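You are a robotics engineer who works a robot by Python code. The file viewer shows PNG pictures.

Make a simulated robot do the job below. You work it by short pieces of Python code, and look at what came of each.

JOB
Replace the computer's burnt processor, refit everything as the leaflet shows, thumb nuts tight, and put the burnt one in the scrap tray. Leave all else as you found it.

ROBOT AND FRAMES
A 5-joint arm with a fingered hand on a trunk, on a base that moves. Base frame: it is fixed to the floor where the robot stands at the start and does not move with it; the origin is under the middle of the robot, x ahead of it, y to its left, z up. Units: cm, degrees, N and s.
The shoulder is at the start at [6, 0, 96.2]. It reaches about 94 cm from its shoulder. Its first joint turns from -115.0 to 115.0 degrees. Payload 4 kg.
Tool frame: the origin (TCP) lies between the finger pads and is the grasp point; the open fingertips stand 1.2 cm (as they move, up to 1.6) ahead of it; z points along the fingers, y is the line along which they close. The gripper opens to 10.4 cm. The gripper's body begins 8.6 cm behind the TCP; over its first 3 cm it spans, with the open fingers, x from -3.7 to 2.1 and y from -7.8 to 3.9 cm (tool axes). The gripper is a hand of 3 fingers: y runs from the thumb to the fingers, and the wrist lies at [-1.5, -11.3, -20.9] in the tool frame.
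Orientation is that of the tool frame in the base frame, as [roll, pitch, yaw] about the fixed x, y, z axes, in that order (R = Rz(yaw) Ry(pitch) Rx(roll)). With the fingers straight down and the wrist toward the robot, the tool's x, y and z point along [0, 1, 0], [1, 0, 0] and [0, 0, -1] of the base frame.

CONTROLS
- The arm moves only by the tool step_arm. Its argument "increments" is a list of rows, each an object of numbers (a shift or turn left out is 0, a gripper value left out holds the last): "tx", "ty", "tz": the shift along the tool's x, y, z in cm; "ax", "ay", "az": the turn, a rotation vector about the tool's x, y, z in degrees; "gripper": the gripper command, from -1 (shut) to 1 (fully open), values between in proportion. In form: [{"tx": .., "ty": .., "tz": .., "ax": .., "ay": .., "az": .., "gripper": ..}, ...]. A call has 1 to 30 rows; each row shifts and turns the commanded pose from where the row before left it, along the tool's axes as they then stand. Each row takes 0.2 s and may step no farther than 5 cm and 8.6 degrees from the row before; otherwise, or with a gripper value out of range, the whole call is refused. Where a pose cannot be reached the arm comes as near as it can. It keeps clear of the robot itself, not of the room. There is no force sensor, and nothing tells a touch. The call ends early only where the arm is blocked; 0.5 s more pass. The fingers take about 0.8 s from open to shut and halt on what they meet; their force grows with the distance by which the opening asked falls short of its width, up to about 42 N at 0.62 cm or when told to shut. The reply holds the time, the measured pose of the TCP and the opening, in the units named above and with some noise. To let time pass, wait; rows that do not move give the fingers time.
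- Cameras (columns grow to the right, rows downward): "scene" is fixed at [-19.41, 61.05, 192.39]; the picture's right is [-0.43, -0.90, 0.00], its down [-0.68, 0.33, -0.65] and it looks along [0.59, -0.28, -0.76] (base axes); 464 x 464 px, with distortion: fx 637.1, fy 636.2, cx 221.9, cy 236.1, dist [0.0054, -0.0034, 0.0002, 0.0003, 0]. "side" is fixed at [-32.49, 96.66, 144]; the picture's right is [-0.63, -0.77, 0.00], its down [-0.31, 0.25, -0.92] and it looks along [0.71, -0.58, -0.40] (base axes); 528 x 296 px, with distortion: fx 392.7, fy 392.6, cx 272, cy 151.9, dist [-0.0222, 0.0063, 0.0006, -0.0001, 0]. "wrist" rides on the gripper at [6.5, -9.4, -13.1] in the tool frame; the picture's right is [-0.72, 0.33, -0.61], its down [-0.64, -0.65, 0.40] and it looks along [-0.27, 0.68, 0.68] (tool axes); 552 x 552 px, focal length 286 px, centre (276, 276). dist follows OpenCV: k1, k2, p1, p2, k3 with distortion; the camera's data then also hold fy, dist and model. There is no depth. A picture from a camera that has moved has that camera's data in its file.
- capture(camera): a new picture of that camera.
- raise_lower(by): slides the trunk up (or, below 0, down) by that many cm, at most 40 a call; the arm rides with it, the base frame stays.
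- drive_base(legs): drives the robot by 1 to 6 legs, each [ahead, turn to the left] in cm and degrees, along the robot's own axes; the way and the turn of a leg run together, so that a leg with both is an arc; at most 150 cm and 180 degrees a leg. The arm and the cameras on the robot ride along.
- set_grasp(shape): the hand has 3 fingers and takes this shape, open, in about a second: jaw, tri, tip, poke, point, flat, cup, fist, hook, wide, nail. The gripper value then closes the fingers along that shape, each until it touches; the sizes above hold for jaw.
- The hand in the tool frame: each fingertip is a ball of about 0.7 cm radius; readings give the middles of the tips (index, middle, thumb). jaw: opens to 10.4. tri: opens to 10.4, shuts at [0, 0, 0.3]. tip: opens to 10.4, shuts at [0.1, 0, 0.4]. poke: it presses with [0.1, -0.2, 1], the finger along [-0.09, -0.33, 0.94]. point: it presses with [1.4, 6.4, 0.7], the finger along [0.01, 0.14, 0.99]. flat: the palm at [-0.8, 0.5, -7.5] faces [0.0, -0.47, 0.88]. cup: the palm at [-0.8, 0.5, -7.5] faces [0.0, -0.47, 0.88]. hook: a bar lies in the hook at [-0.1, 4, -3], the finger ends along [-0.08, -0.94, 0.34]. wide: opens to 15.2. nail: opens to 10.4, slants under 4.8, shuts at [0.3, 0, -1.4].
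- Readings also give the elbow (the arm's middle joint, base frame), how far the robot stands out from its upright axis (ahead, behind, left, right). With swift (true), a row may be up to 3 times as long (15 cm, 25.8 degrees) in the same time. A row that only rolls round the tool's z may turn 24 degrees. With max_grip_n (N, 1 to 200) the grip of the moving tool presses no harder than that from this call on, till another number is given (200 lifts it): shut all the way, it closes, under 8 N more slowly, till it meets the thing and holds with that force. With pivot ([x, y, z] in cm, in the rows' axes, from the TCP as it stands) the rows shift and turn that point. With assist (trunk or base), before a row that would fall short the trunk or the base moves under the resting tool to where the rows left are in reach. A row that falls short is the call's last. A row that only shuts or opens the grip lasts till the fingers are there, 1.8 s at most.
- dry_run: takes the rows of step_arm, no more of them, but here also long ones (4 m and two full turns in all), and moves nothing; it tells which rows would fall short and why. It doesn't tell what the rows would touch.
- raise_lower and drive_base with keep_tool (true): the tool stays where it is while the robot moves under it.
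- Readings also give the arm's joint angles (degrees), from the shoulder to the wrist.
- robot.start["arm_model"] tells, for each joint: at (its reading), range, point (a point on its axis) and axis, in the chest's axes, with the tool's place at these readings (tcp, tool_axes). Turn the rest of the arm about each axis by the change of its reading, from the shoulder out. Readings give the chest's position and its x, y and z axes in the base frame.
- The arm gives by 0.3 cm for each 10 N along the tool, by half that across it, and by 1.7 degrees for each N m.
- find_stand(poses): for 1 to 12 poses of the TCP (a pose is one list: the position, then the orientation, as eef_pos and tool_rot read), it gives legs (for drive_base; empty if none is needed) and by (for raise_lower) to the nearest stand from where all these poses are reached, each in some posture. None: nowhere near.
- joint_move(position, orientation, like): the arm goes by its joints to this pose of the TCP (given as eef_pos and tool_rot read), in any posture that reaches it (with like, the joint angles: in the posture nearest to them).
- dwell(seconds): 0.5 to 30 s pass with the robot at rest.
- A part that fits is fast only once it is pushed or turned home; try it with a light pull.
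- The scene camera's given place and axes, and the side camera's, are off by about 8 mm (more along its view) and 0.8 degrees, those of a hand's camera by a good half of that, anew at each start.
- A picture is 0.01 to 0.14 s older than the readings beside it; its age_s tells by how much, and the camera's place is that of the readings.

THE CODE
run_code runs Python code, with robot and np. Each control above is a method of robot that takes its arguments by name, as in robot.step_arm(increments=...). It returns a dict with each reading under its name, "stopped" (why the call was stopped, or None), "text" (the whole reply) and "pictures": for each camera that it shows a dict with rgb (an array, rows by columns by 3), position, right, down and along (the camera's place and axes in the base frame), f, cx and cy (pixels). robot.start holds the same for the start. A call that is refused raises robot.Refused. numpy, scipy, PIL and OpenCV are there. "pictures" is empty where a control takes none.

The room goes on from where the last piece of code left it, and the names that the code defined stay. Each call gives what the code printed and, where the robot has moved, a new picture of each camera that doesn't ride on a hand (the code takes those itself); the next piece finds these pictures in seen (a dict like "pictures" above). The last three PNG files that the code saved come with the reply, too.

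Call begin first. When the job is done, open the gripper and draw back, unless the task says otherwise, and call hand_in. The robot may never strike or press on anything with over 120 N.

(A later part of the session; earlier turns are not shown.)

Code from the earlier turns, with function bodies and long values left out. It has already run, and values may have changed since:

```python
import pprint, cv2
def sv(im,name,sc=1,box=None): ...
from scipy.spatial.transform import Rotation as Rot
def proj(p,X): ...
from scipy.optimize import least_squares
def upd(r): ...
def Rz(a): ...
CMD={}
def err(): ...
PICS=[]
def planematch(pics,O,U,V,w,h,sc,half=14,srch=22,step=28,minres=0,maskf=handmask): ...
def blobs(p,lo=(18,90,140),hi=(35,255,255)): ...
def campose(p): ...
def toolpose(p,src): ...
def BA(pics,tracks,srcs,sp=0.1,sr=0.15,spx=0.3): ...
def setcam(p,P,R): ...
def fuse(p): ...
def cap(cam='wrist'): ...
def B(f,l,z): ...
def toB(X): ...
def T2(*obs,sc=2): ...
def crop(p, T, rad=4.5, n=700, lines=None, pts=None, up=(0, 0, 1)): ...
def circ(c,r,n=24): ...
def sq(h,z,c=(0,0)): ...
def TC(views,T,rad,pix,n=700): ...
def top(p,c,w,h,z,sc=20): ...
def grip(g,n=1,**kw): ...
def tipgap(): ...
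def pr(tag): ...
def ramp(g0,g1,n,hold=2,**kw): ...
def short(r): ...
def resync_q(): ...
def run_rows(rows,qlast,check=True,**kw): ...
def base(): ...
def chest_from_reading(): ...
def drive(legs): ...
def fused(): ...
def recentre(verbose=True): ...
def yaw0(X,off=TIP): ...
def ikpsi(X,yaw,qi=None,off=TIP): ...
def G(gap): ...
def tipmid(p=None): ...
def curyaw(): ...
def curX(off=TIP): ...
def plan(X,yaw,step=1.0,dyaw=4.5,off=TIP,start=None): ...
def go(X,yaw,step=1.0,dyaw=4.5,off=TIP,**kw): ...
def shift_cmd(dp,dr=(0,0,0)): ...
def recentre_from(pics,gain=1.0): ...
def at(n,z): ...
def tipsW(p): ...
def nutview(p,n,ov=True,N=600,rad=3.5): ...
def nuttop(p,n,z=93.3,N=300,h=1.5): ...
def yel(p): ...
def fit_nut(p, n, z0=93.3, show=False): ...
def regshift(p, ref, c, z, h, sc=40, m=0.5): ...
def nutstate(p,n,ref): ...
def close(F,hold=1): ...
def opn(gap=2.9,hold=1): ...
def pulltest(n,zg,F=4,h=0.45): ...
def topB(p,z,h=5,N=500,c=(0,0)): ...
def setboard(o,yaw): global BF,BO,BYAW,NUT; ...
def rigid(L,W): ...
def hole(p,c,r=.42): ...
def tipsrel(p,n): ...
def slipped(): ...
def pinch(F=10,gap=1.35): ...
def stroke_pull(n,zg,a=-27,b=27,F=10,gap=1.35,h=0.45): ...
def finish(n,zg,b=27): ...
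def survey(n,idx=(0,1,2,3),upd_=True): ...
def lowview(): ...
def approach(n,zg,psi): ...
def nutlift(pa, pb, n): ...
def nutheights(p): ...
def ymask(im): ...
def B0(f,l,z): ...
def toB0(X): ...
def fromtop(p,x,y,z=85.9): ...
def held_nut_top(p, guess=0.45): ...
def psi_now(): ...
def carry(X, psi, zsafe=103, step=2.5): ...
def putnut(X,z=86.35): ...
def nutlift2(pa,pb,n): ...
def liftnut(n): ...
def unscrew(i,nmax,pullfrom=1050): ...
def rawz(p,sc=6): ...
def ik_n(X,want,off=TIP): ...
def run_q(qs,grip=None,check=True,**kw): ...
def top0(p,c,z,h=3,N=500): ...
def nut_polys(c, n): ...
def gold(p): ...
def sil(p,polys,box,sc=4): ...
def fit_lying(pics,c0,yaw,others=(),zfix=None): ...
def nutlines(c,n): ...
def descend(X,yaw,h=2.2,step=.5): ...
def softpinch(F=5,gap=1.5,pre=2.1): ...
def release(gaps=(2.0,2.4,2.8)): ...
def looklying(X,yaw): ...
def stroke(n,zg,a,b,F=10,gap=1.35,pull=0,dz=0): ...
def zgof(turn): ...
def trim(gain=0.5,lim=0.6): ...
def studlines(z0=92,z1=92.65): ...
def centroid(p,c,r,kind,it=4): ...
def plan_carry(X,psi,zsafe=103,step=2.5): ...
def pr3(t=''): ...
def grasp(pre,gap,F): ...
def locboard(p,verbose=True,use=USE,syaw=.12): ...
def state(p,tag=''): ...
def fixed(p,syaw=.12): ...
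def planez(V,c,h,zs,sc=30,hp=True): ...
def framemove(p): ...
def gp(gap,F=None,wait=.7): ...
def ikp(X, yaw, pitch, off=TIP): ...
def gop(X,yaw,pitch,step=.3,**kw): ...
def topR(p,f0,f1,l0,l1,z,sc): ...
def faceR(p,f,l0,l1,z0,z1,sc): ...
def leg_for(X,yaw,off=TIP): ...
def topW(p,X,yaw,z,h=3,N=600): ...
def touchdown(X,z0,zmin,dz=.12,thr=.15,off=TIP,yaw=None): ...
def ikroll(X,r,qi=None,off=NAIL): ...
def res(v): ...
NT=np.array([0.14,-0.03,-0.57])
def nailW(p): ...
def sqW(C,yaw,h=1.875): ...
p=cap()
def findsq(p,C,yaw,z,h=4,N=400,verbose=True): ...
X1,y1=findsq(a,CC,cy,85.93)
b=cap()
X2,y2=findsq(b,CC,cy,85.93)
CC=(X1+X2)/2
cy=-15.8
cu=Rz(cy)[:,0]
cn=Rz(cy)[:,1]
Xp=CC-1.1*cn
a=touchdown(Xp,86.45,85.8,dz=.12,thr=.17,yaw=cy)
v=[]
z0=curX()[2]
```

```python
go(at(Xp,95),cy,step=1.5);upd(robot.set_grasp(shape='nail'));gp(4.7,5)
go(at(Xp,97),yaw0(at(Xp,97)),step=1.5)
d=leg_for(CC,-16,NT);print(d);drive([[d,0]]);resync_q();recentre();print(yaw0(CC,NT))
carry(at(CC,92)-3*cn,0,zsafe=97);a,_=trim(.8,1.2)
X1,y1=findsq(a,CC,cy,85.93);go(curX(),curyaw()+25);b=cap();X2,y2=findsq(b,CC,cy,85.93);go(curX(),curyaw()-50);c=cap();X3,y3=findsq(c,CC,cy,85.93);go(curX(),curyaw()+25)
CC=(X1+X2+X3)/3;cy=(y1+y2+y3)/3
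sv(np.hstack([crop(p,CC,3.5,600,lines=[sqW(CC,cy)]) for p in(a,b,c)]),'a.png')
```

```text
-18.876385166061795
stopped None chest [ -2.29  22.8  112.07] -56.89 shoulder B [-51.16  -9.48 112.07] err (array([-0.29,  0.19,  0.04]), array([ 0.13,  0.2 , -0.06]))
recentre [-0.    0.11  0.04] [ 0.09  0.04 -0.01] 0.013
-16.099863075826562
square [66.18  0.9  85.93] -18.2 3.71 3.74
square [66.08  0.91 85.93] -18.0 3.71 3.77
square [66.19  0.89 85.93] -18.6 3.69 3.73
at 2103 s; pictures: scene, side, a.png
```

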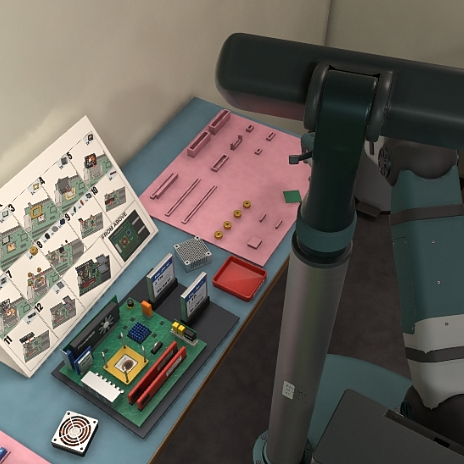

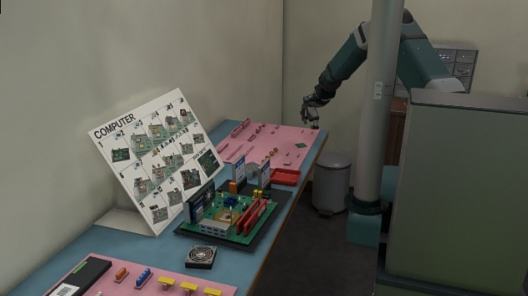

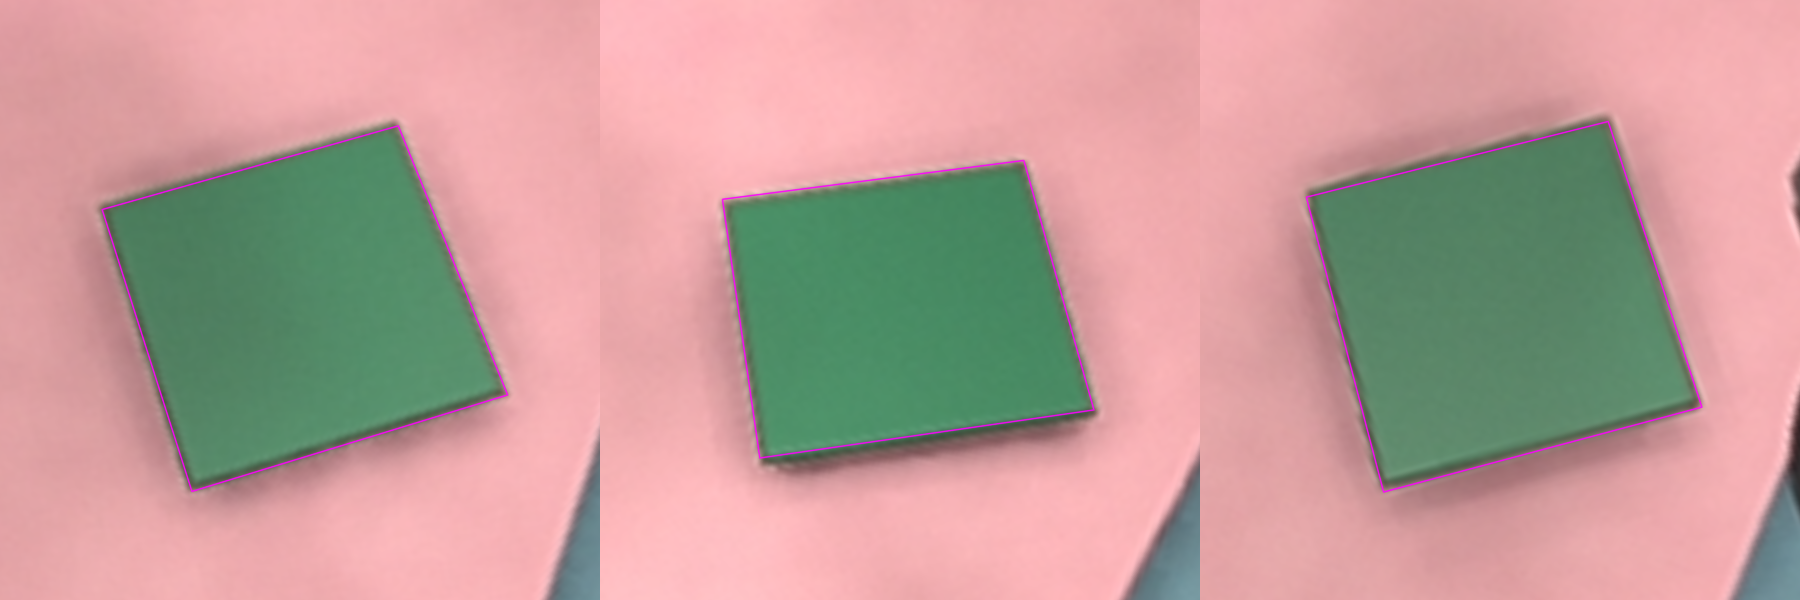

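```python
cy=-17.5;cu=Rz(cy)[:,0];cn=Rz(cy)[:,1];Xp=CC-.1*cn
go(at(Xp,89),cy,step=1.2,off=NT)
a=touchdown(Xp,85.85,85.3,dz=.1,off=NT,yaw=cy);zt=nailW(a)[2];print(zt)
go(at(Xp,zt+.2),cy,off=NT);p=cap();print(nailW(p));pr3()
upd(robot.step_arm(increments=[{'gripper':G(2.0)},{},{}],max_grip_n=5));upd(robot.dwell(seconds=.5));pr3();b=cap();print(nailW(b))
go(at(Xp,zt+1),cy,step=.8,off=NT);c=cap();pr3();print(nailW(c))
sv(np.hstack([crop(p,CC+[0,0,.7],3.5,700,pts=tipsW(p)[::2],lines=[sqW(at(CC,85.95),cy)]) for p in(b,c)]),'a.png')
```

```text
touchdown 85.35 [0.04, -0.06, -0.05, 0.02, 0.13, 0.26] tip z [np.float64(86.51), np.float64(86.46)]
85.61320935786894
[66.05  0.78 85.65]
 4.7 4.87 [[0.13, 3.08, -1.47], [-0.98, -0.47, -4.78], [0.1, -3.19, -1.42]] 2110.3
 3.0 3.19 [[0.28, 2.09, -1.32], [-0.78, -0.3, -5.68], [0.2, -2.5, -1.4]] 2112.2
[66.12  0.84 85.75]
 2.31 2.24 [[0.35, 1.45, -1.46], [-0.78, -0.3, -5.68], [0.29, -2.19, -1.64]] 2113.1
[66.11  0.88 86.49]
at 2113 s; pictures: scene, side, a.png
```

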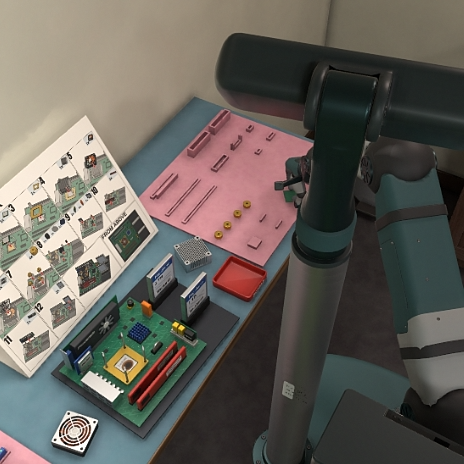

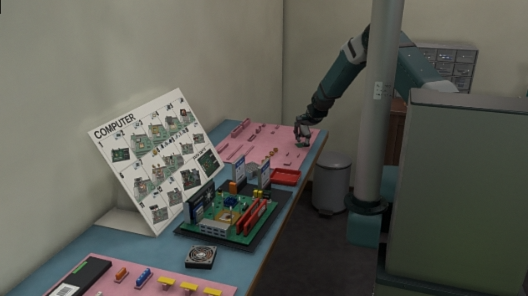

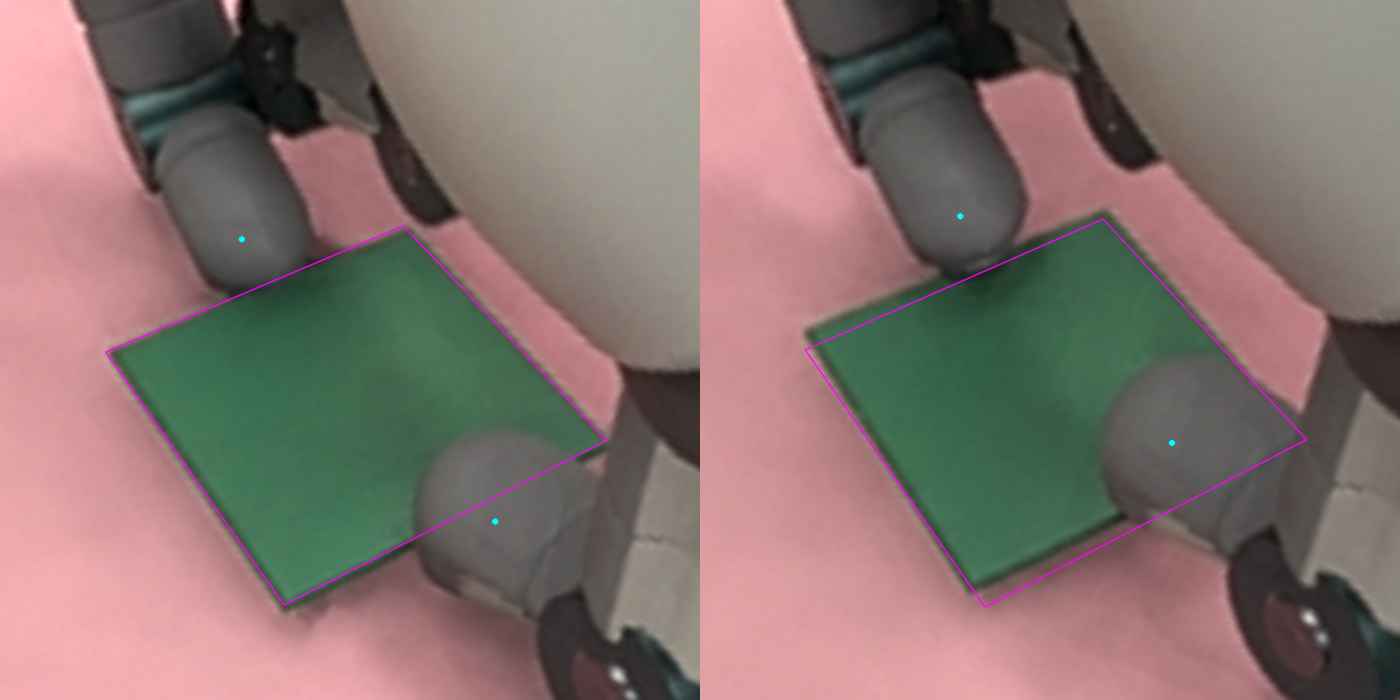

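```python
go(at(Xp,88),cy,step=.8,off=NT);gp(4.7,5)
go(at(CC,91)-2.5*cn-1*cu,cy,step=1.2,off=NT);a,_=trim(.6,1);X1,y1=findsq(a,CC,cy,85.93);b=cap();X2,y2=findsq(b,CC,cy,85.93)
CC=(X1+X2)/2;cy=(y1+y2)/2;cu=Rz(cy)[:,0];cn=Rz(cy)[:,1]
Xp=CC-1.04*cu
go(at(Xp,87.5),cy,step=1,off=NT);trim(.5);go(at(Xp,86.6),cy,step=.4,off=NT);trim(.5);go(at(Xp,86.2),cy,step=.2,off=NT);c=cap();pr3()
def toC(X): d=np.array(X)-CC;return np.array([d@cu,d@cn,X[2]])
print(toC(nailW(c)),[toC(t) for t in tipsW(c)[::2]])
sv(np.hstack([crop(c,CC+[0,0,.5],3.5,700,pts=tipsW(c)[::2],lines=[sqW(at(CC,85.95),cy)]),crop(c,CC+1.87*cu+[0,0,.3],1.2,700,pts=tipsW(c)[::2],lines=[sqW(at(CC,85.95),cy),sqW(at(CC,85.95),cy,1.55)])]),'a.png')
```

```text
square [66.13  0.87 85.93] -19.6 3.7 3.72
square [66.13  0.88 85.93] -19.6 3.7 3.72
 4.85 4.9 [[0.17, 3.19, -1.33], [-0.83, -0.42, -4.67], [0.1, -3.11, -1.44]] 2120.3
[-0.96 -0.07 86.21] [array([ 2.25, -0.07, 86.98]), array([-4.05, -0.15, 87.08])]
at 2120 s; pictures: scene, side, a.png
```

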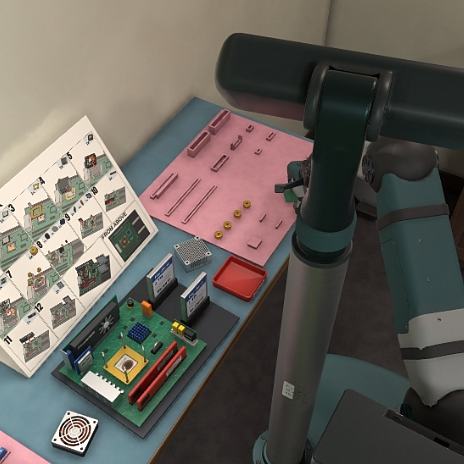

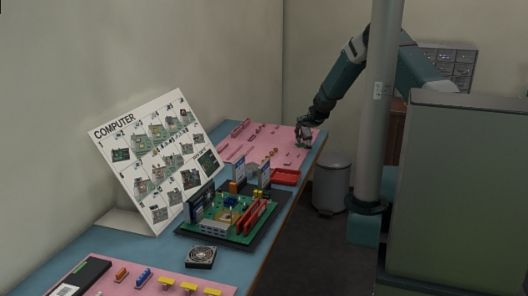

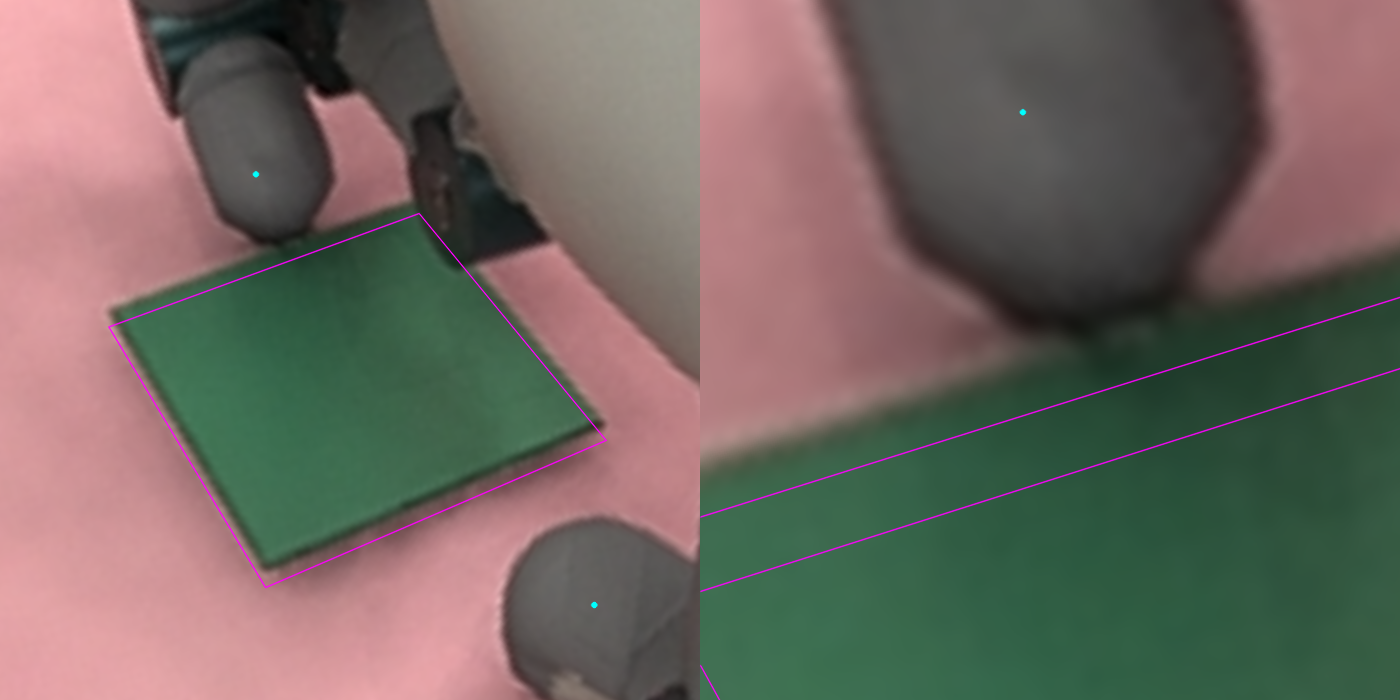

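```python
v=[]
for z in(86.1,86.0,85.92):
    go(at(Xp,z),cy,off=NT);c=cap();print(toC(nailW(c)));v.append(crop(c,CC+[0,0,.8],3.5,600,lines=[sqW(at(CC,85.95),cy)]))
sv(np.hstack(v),'a.png')
```

```text
[-0.99 -0.04 86.08]
[-1.04 -0.04 86.01]
[-1.03  0.03 85.93]
at 2122 s; pictures: scene, side, a.png
```

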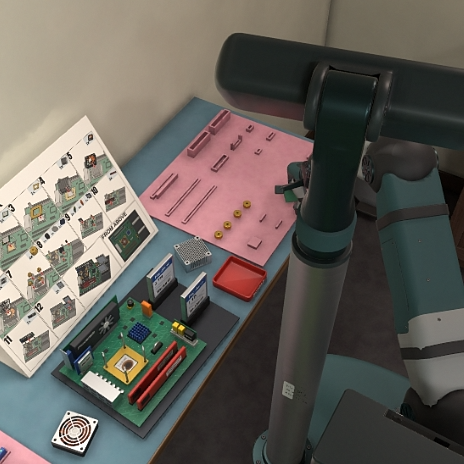

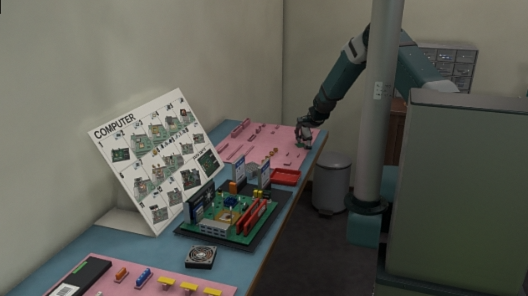

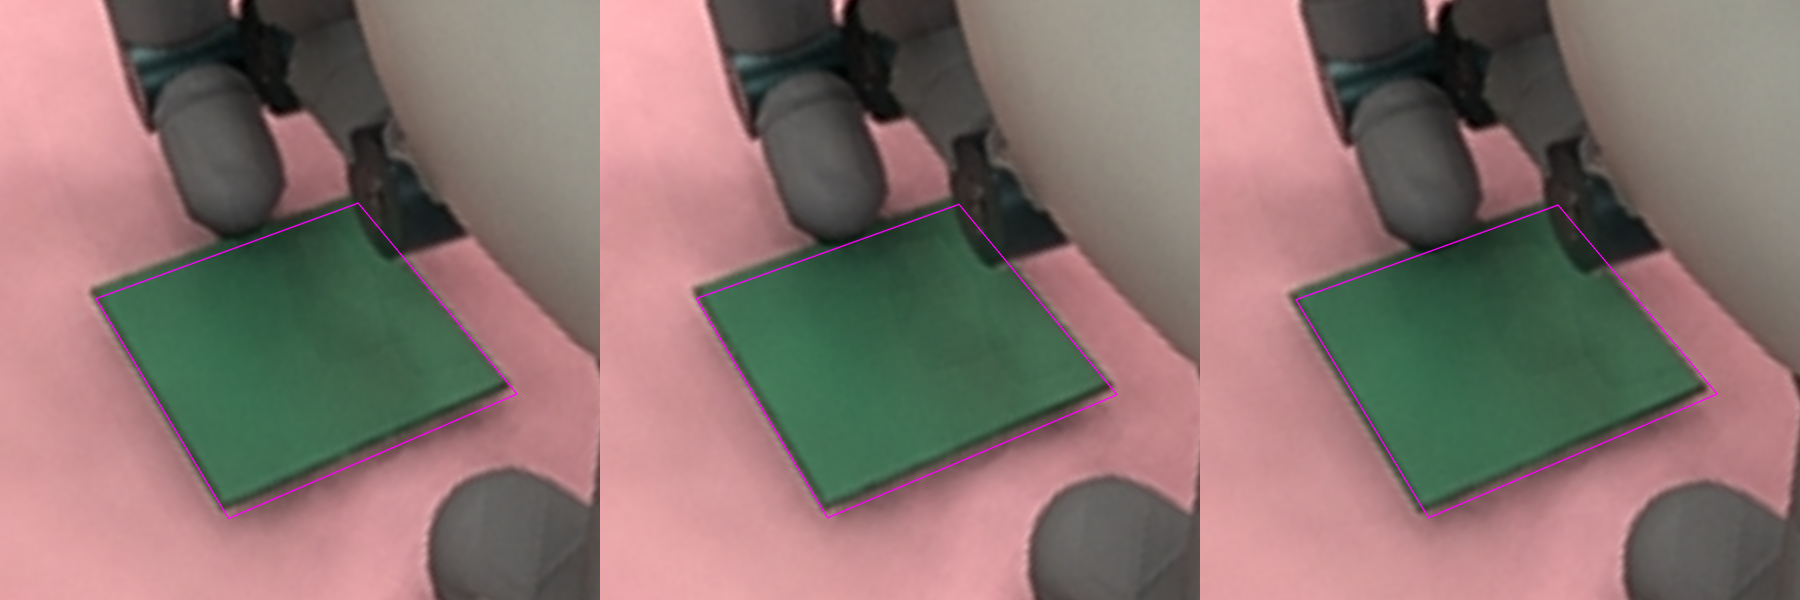

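```python
v=[]
for du,z in((.05,85.85),(.1,85.77),(.15,85.7)):
    go(at(Xp+du*cu,z),cy,off=NT);c=cap();print(toC(nailW(c)),toC(tipsW(c)[0]),c['tips'][0]);v.append(crop(c,CC+[0,0,.8],3.5,600,lines=[sqW(at(CC,85.95),cy)]))
sv(np.hstack(v),'a.png')
```

```text
[-0.98  0.03 85.94] [ 1.97 -0.07 86.86] [ 0.08  2.93 -1.48]
[-0.92  0.04 85.83] [ 2.22 -0.03 86.7 ] [ 0.11  3.11 -1.44]
[-0.88 -0.12 85.66] [ 2.29 -0.27 86.33] [ 0.02  3.14 -1.26]
at 2123 s; pictures: scene, side, a.png
```

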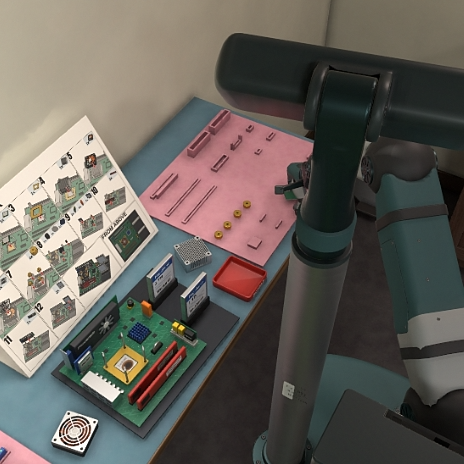

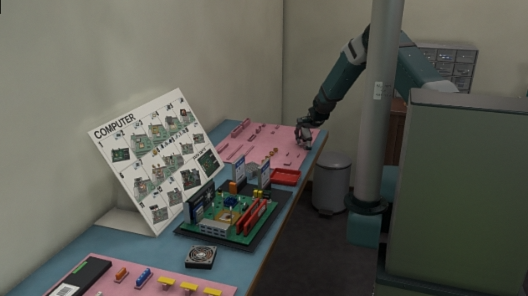

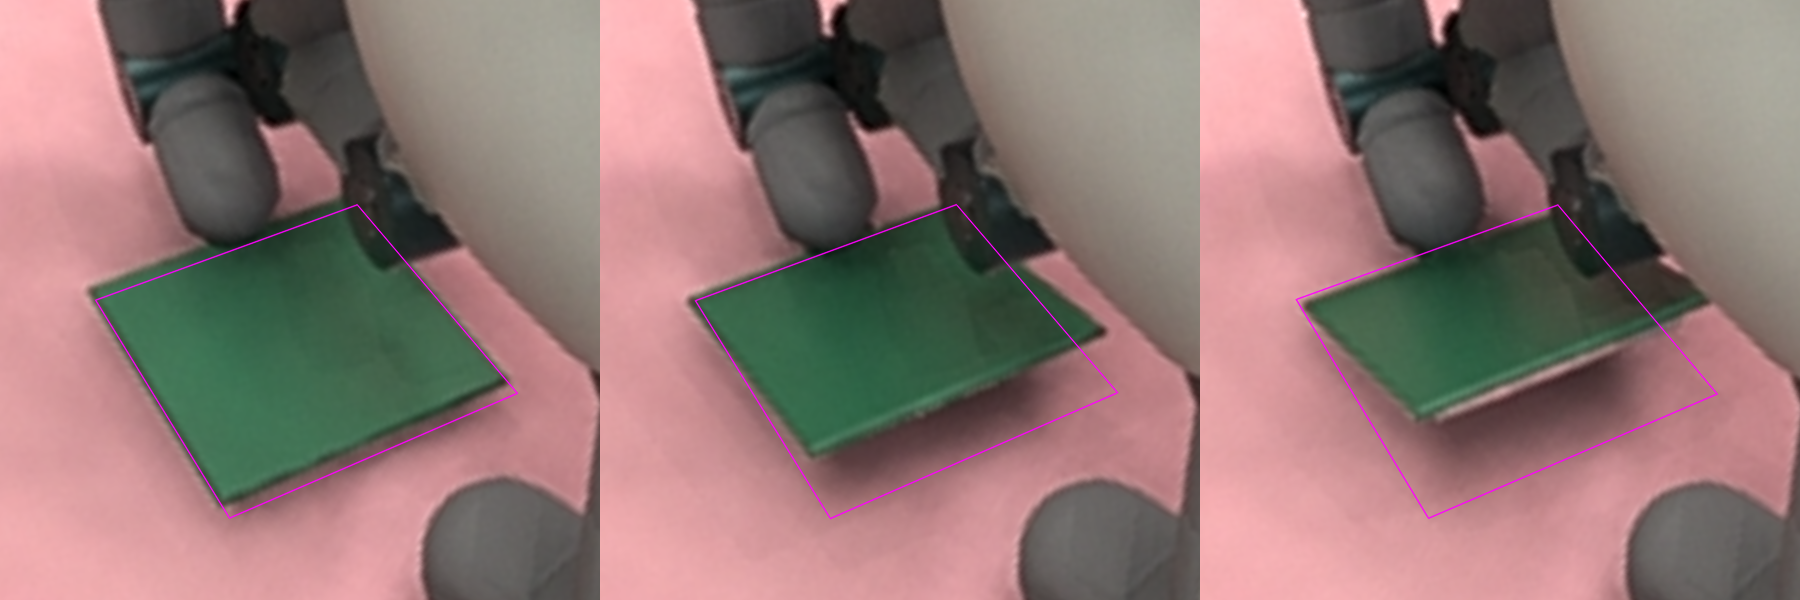

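```python
def fitcpu(p,bk,obs,x0):
    uv=np.array([bk(*o[1])[1:] for o in obs])
    def res(v):
        Rr=Rot.from_euler('xyz',v[3:6],degrees=True).as_matrix()
        return np.r_[(proj(p,np.array([v[:3]+Rr@np.array(s) for s,_ in obs]))-uv).ravel(),.05*v[3]]
    o=least_squares(res,x0);return o.x,np.abs(o.fun).max()
def gon(X,yaw,pitch,step=.3,off=NT,**kw):
    X0=curX(off);R=CMD['R'];p0_=np.degrees(np.arcsin(R[2,1]));y0=curyaw();n=max(1,int(np.ceil(max(np.linalg.norm(X-X0)/step,abs(pitch-p0_)/3,abs(yaw-y0)/4))))
    run_q([ikp(X0+(X-X0)*k/n,y0+(yaw-y0)*k/n,p0_+(pitch-p0_)*k/n,off) for k in range(1,n+1)],**kw)
IN=NT+[0,2.8,0]  # index nail at gap 4.7
XI=curX(IN);print(toC(XI),np.degrees(np.arcsin(CMD['R'][2,1])))
v=[]
for du,dz,pt in((.02,-.03,-1.5),(.06,-.08,-2.5)):
    gon(XI+du*cu+[0,0,dz],cy,pt,off=IN);c=cap();print(toC(nailW(c)),[toC(t) for t in tipsW(c)[::2]]);v.append(crop(c,CC+[0,0,.8],3.5,700,lines=[sqW(at(CC,85.95),cy)]+[[CC+1.55*cu+1.87*cn-cu*(3.42*np.cos(t)-.47*np.sin(t))+[0,0,-.43+3.42*np.sin(t)+.47*np.cos(t)] for t in np.radians([10,20,30,40])]],pts=[CC+1.55*cu+1.87*cn-cu*(3.42*np.cos(t)-.47*np.sin(t))+[0,0,-.43+3.42*np.sin(t)+.47*np.cos(t)] for t in np.radians([10,20,30,40])]))
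sv(np.hstack(v),'a.png')
```

```text
[ 1.91  0.   85.7 ] 1.4711740584703591e-15
[-0.83 -0.05 85.7 ] [array([ 2.21, -0.17, 86.34]), array([-3.94, -0.08, 86.6 ])]
[-0.81 -0.05 85.67] [array([ 2.39, -0.14, 86.4 ]), array([-3.91, -0.07, 86.63])]
at 2125 s; pictures: scene, side, a.png
```

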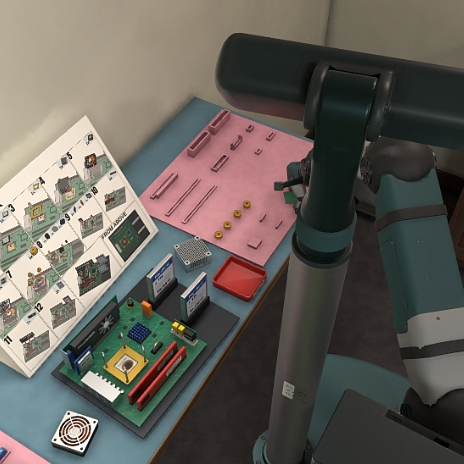

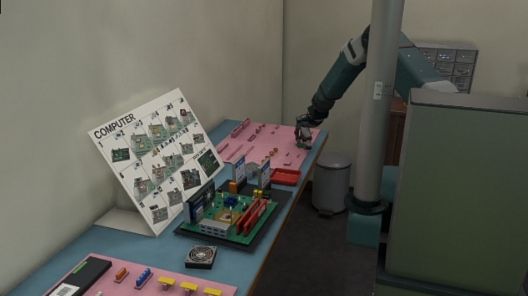

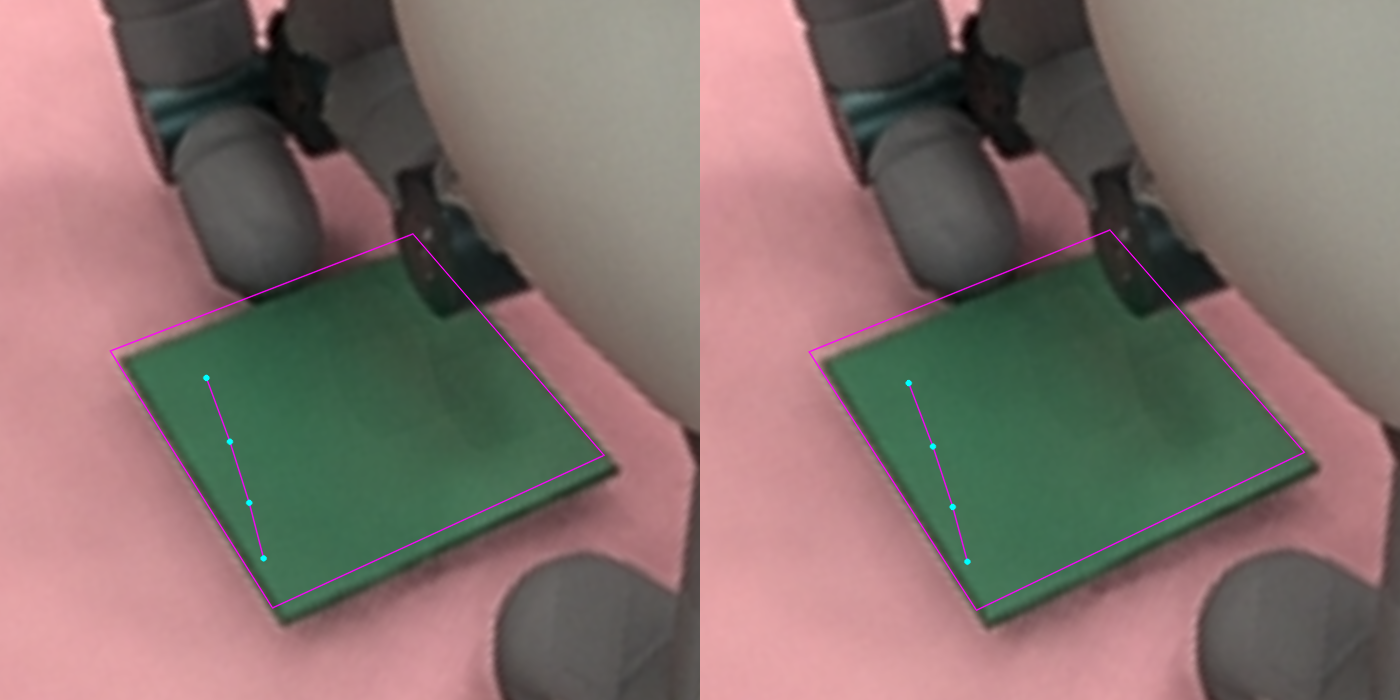

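```python
CC=CC-.32*cu;Xp=CC-1.04*cu
gon(at(curX(NT),86.5),cy,0);go(at(Xp+.06*cu,86.5),cy,off=NT);go(at(Xp+.06*cu,86.1),cy,step=.2,off=NT)
def arcpts(): return [CC+1.65*cu+1.87*cn-cu*(3.42*np.cos(t)-.47*np.sin(t))+[0,0,-.43+3.42*np.sin(t)+.47*np.cos(t)] for t in np.radians([10,20,30,40])]
v=[]
for du,z in((.06,85.92),(.08,85.8),(.1,85.72)):
    go(at(Xp+du*cu,z),cy,off=NT);c=cap();print(toC(nailW(c)),toC(tipsW(c)[0]),c['tips'][0]);v.append(crop(c,CC+[0,0,.8],3.5,600,lines=[sqW(at(CC,85.95),cy)],pts=arcpts()))
sv(np.hstack(v),'a.png')
```

```text
[-0.9   0.04 85.92] [ 2.28 -0.03 86.77] [ 0.1   3.14 -1.44]
[-0.96  0.04 85.86] [ 2.21 -0.04 86.72] [ 0.1   3.14 -1.44]
[-0.97 -0.09 85.72] [ 2.2  -0.16 86.57] [ 0.1   3.14 -1.44]
at 2128 s; pictures: scene, side, a.png
```

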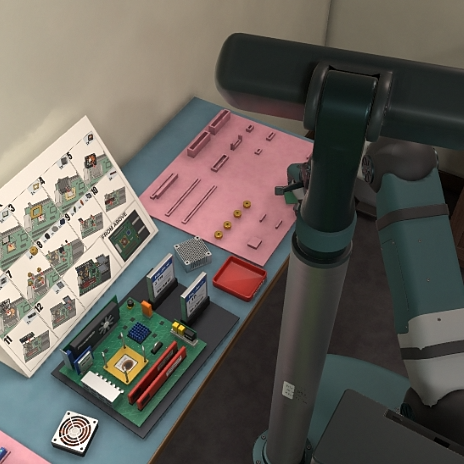

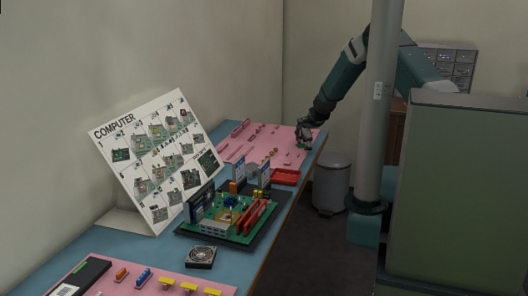

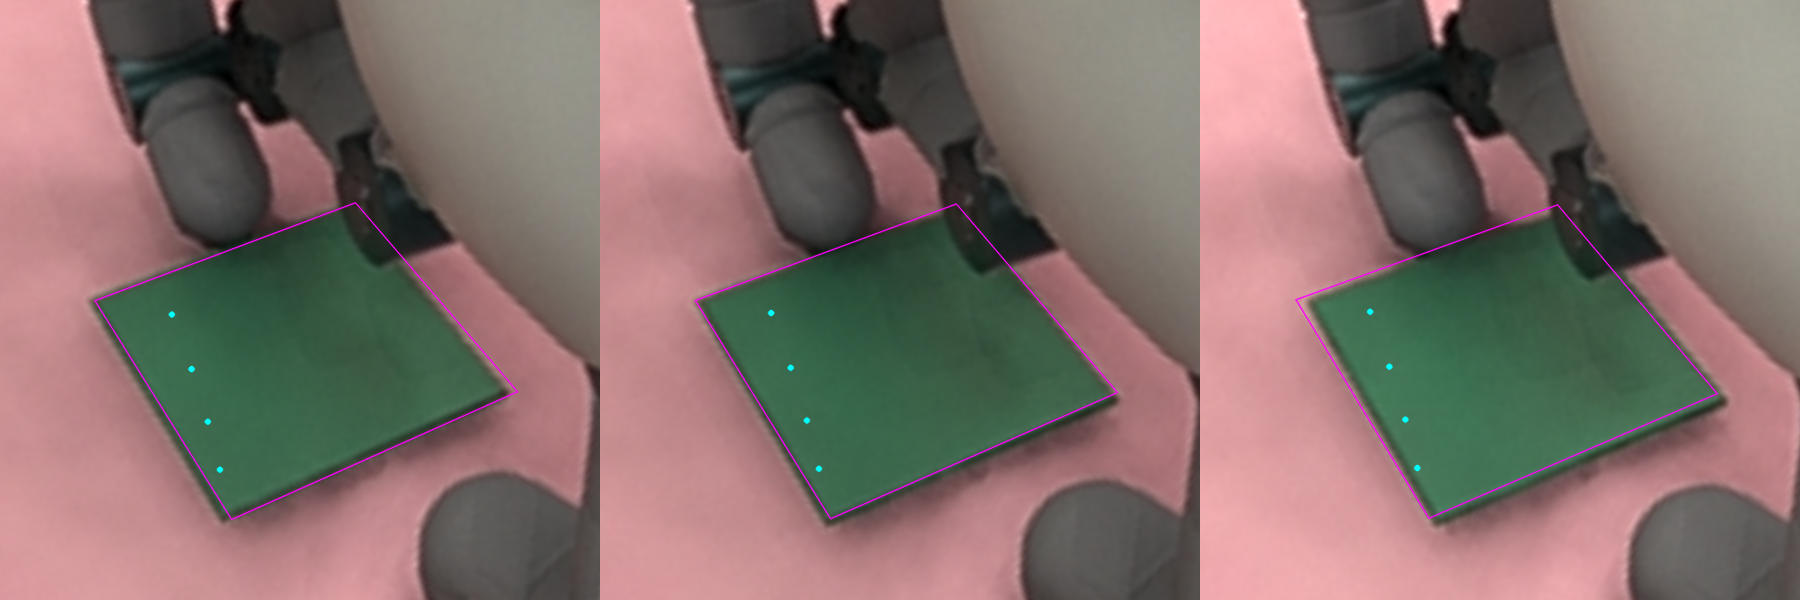

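```python
CC=CC-.08*cu-.05*cn;Xp=CC-1.16*cu
go(at(curX(NT),86.5),cy,off=NT);go(at(Xp,86.5),cy,off=NT);go(at(Xp,86.1),cy,step=.2,off=NT)
v=[]
for du,z in((0,85.92),(.03,85.8),(.08,85.72)):
    go(at(Xp+du*cu,z),cy,off=NT);c=cap();print(toC(nailW(c)),toC(tipsW(c)[0]),c['tips'][0]);v.append(crop(c,CC+[0,0,.8],3.5,600,lines=[sqW(at(CC,85.95),cy)],pts=arcpts()))
sv(np.hstack(v),'a.png')
```

```text
[-1.2  -0.03 85.89] [ 1.98 -0.1  86.74] [ 0.1   3.14 -1.44]
[-1.15  0.   85.81] [ 2.03 -0.08 86.66] [ 0.1   3.14 -1.44]
[-0.99 -0.02 85.67] [ 2.19 -0.1  86.52] [ 0.1   3.14 -1.44]
at 2132 s; pictures: scene, side, a.png
```

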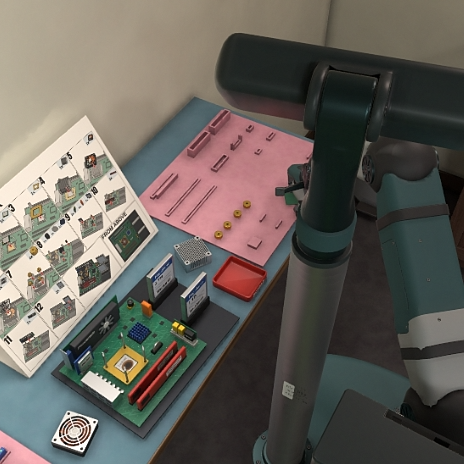

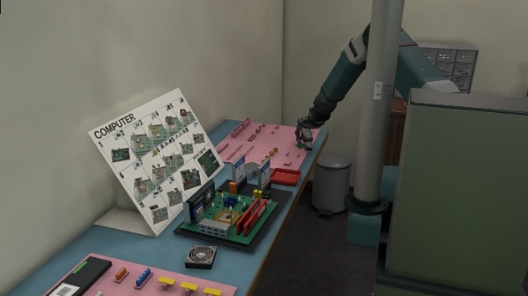

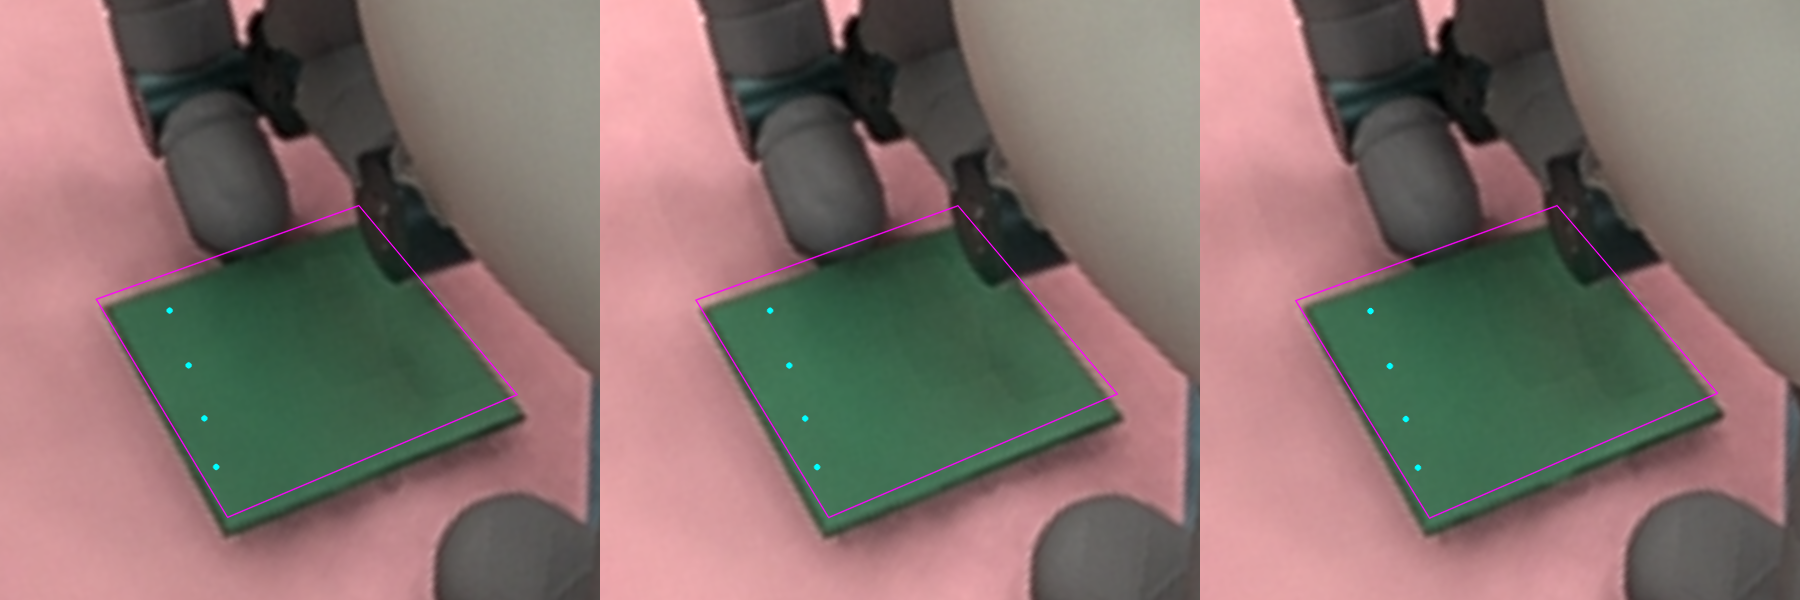

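```python
def relcpu(p,verbose=False):
    X,y=findsq(p,CC,cy,85.93,3.2,400,False);d=nailW(p)-X;return np.array([d@Rz(y)[:,0],d@Rz(y)[:,1],nailW(p)[2]]),X,y
for p in PICS[-15:]: r=relcpu(p);print(r[0],round(r[2],1))
go(at(curX(NT)+.15*cu,85.8),cy,off=NT);go(at(curX(NT),86.5),cy,off=NT)
c=cap();print(relcpu(c))
```

```text
[-1.2   0.02 86.21] -19.6
[-1.2  -0.02 86.08] -19.6
[-1.22  0.01 86.01] -19.6
[-1.18 -0.02 85.93] -19.6
[-1.21  0.03 85.94] -19.6
[-1.38  0.26 85.83] -17.7
[-1.53  0.28 85.66] -19.9
[-0.71 -0.04 85.7 ] -19.6
[-0.65 -0.04 85.67] -19.6
[-0.97 -0.04 85.92] -19.6
[-0.96 -0.01 85.86] -20.5
[-0.89 -0.03 85.72] -20.4
[-0.99 -0.1  85.89] -21.0
[-0.94 -0.11 85.81] -21.5
[-0.8  -0.1  85.67] -21.8
(array([-0.68, -0.13, 86.47]), array([65.5 ,  0.99, 85.93]), -21.81032371520996)
at 2133 s; pictures: scene, side
```

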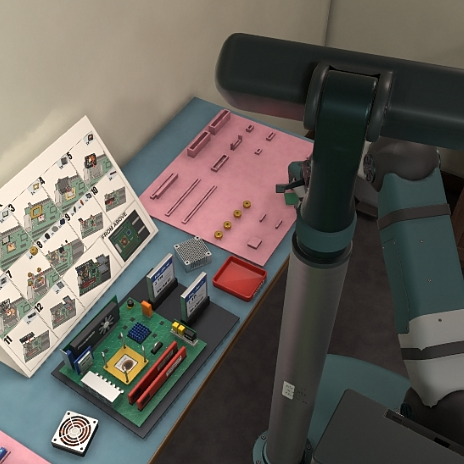

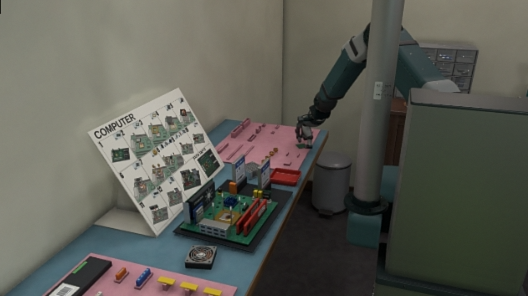

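```python
r,CC,cy=relcpu(c);cu=Rz(cy)[:,0];cn=Rz(cy)[:,1]
Xp=CC-1.2*cu
go(at(Xp,86.5),cy,off=NT)
for z in(86.3,86.2,86.12):
    go(at(Xp,z),cy,off=NT);c=cap();r,_,_=relcpu(c);print(r);Xp=Xp+.6*(-1.2-r[0])*cu-.6*r[1]*cn
v=[]
for du,z in((0,85.92),(.06,85.8),(.11,85.72)):
    go(at(Xp+du*cu,z),cy,off=NT);c=cap();print(relcpu(c)[0],toC(nailW(c)));v.append(crop(c,CC+[0,0,.8],3.5,600,lines=[sqW(at(CC,85.95),cy)],pts=arcpts()))
sv(np.hstack(v),'a.png')
```

```text
[-1.06 -0.08 86.24]
[-1.25 -0.02 86.25]
[-1.2  -0.07 86.13]
[-1.34  0.12 86.01] [-1.12  0.01 86.01]
[-1.41  0.22 85.91] [-1.07  0.01 85.91]
[-1.83  0.17 85.82] [-1.06  0.03 85.82]
at 2138 s; pictures: scene, side, a.png
```

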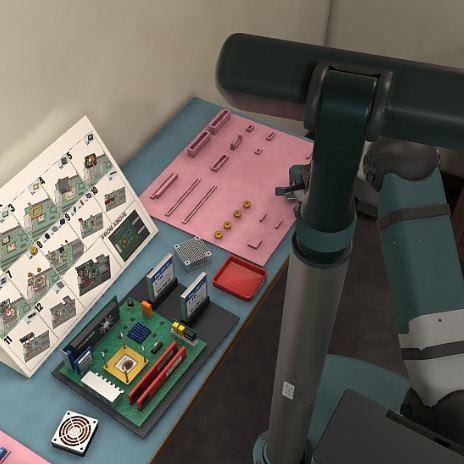

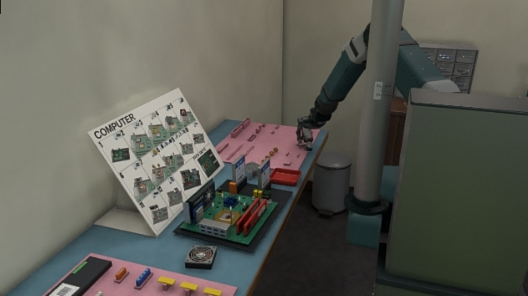

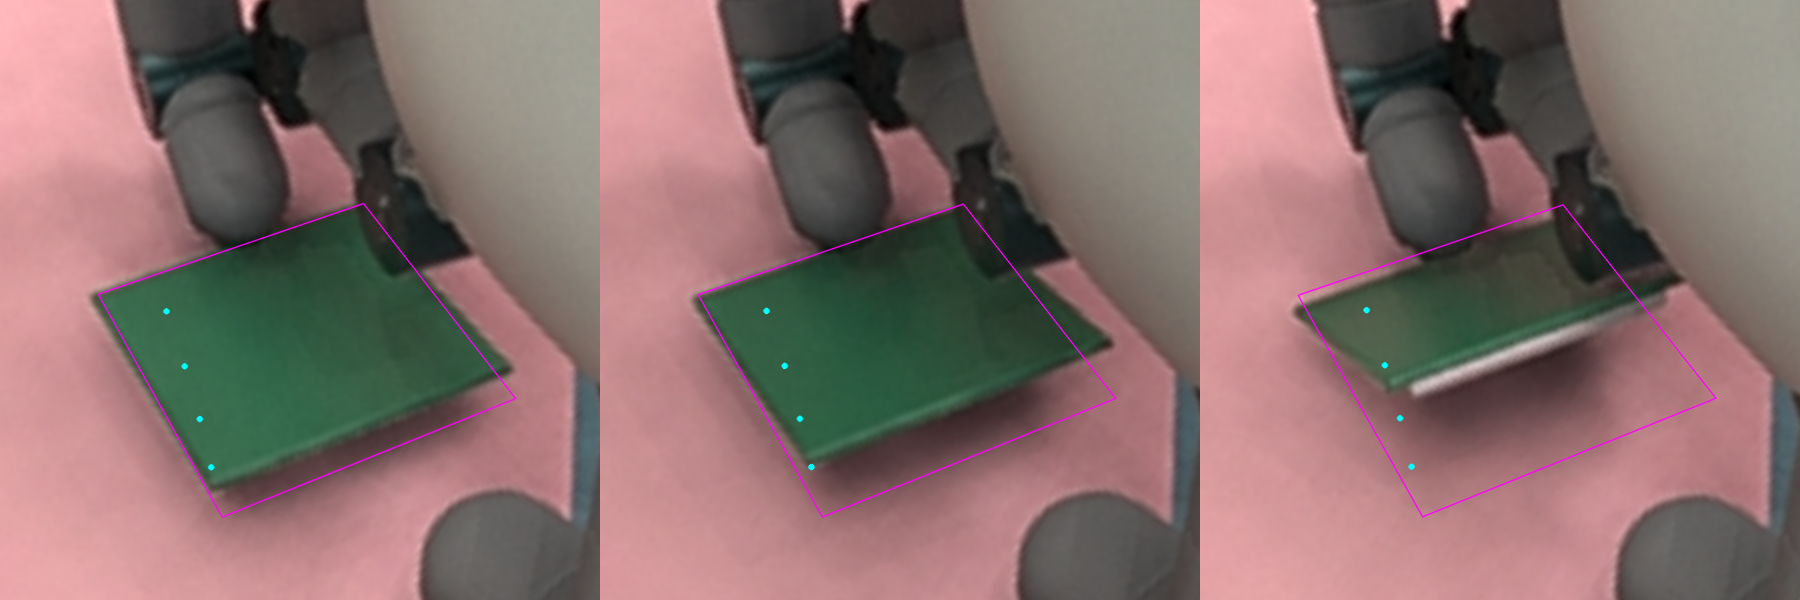

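```python
v=[]
for g in(3.6,2.6,1.9):
    gp(g,5,.5);c=cap();pr3(g);v.append(crop(c,CC-.7*cu+[0,0,1],3.5,600,lines=[sqW(at(CC,85.95),cy)]))
    X,y=findsq(c,CC,cy,85.93,3.2,400)
sv(np.hstack(v),'a.png')
```

```text
3.6 3.6 3.73 [[0.17, 2.48, -1.37], [-0.83, -0.42, -4.67], [0.31, -2.65, -1.52]] 2139.8
square [64.71  1.46 85.93] -23.1 3.73 3.88
2.6 3.11 3.13 [[0.21, 2.14, -1.43], [-0.84, -0.33, -5.66], [0.23, -2.39, -1.53]] 2141.7
square [64.62  1.54 85.93] -23.4 3.73 3.82
1.9 3.11 3.13 [[0.21, 2.14, -1.43], [-0.84, -0.33, -5.66], [0.23, -2.39, -1.53]] 2143.0
square [64.62  1.54 85.93] -23.5 3.73 3.82
at 2143 s; pictures: scene, side, a.png
```

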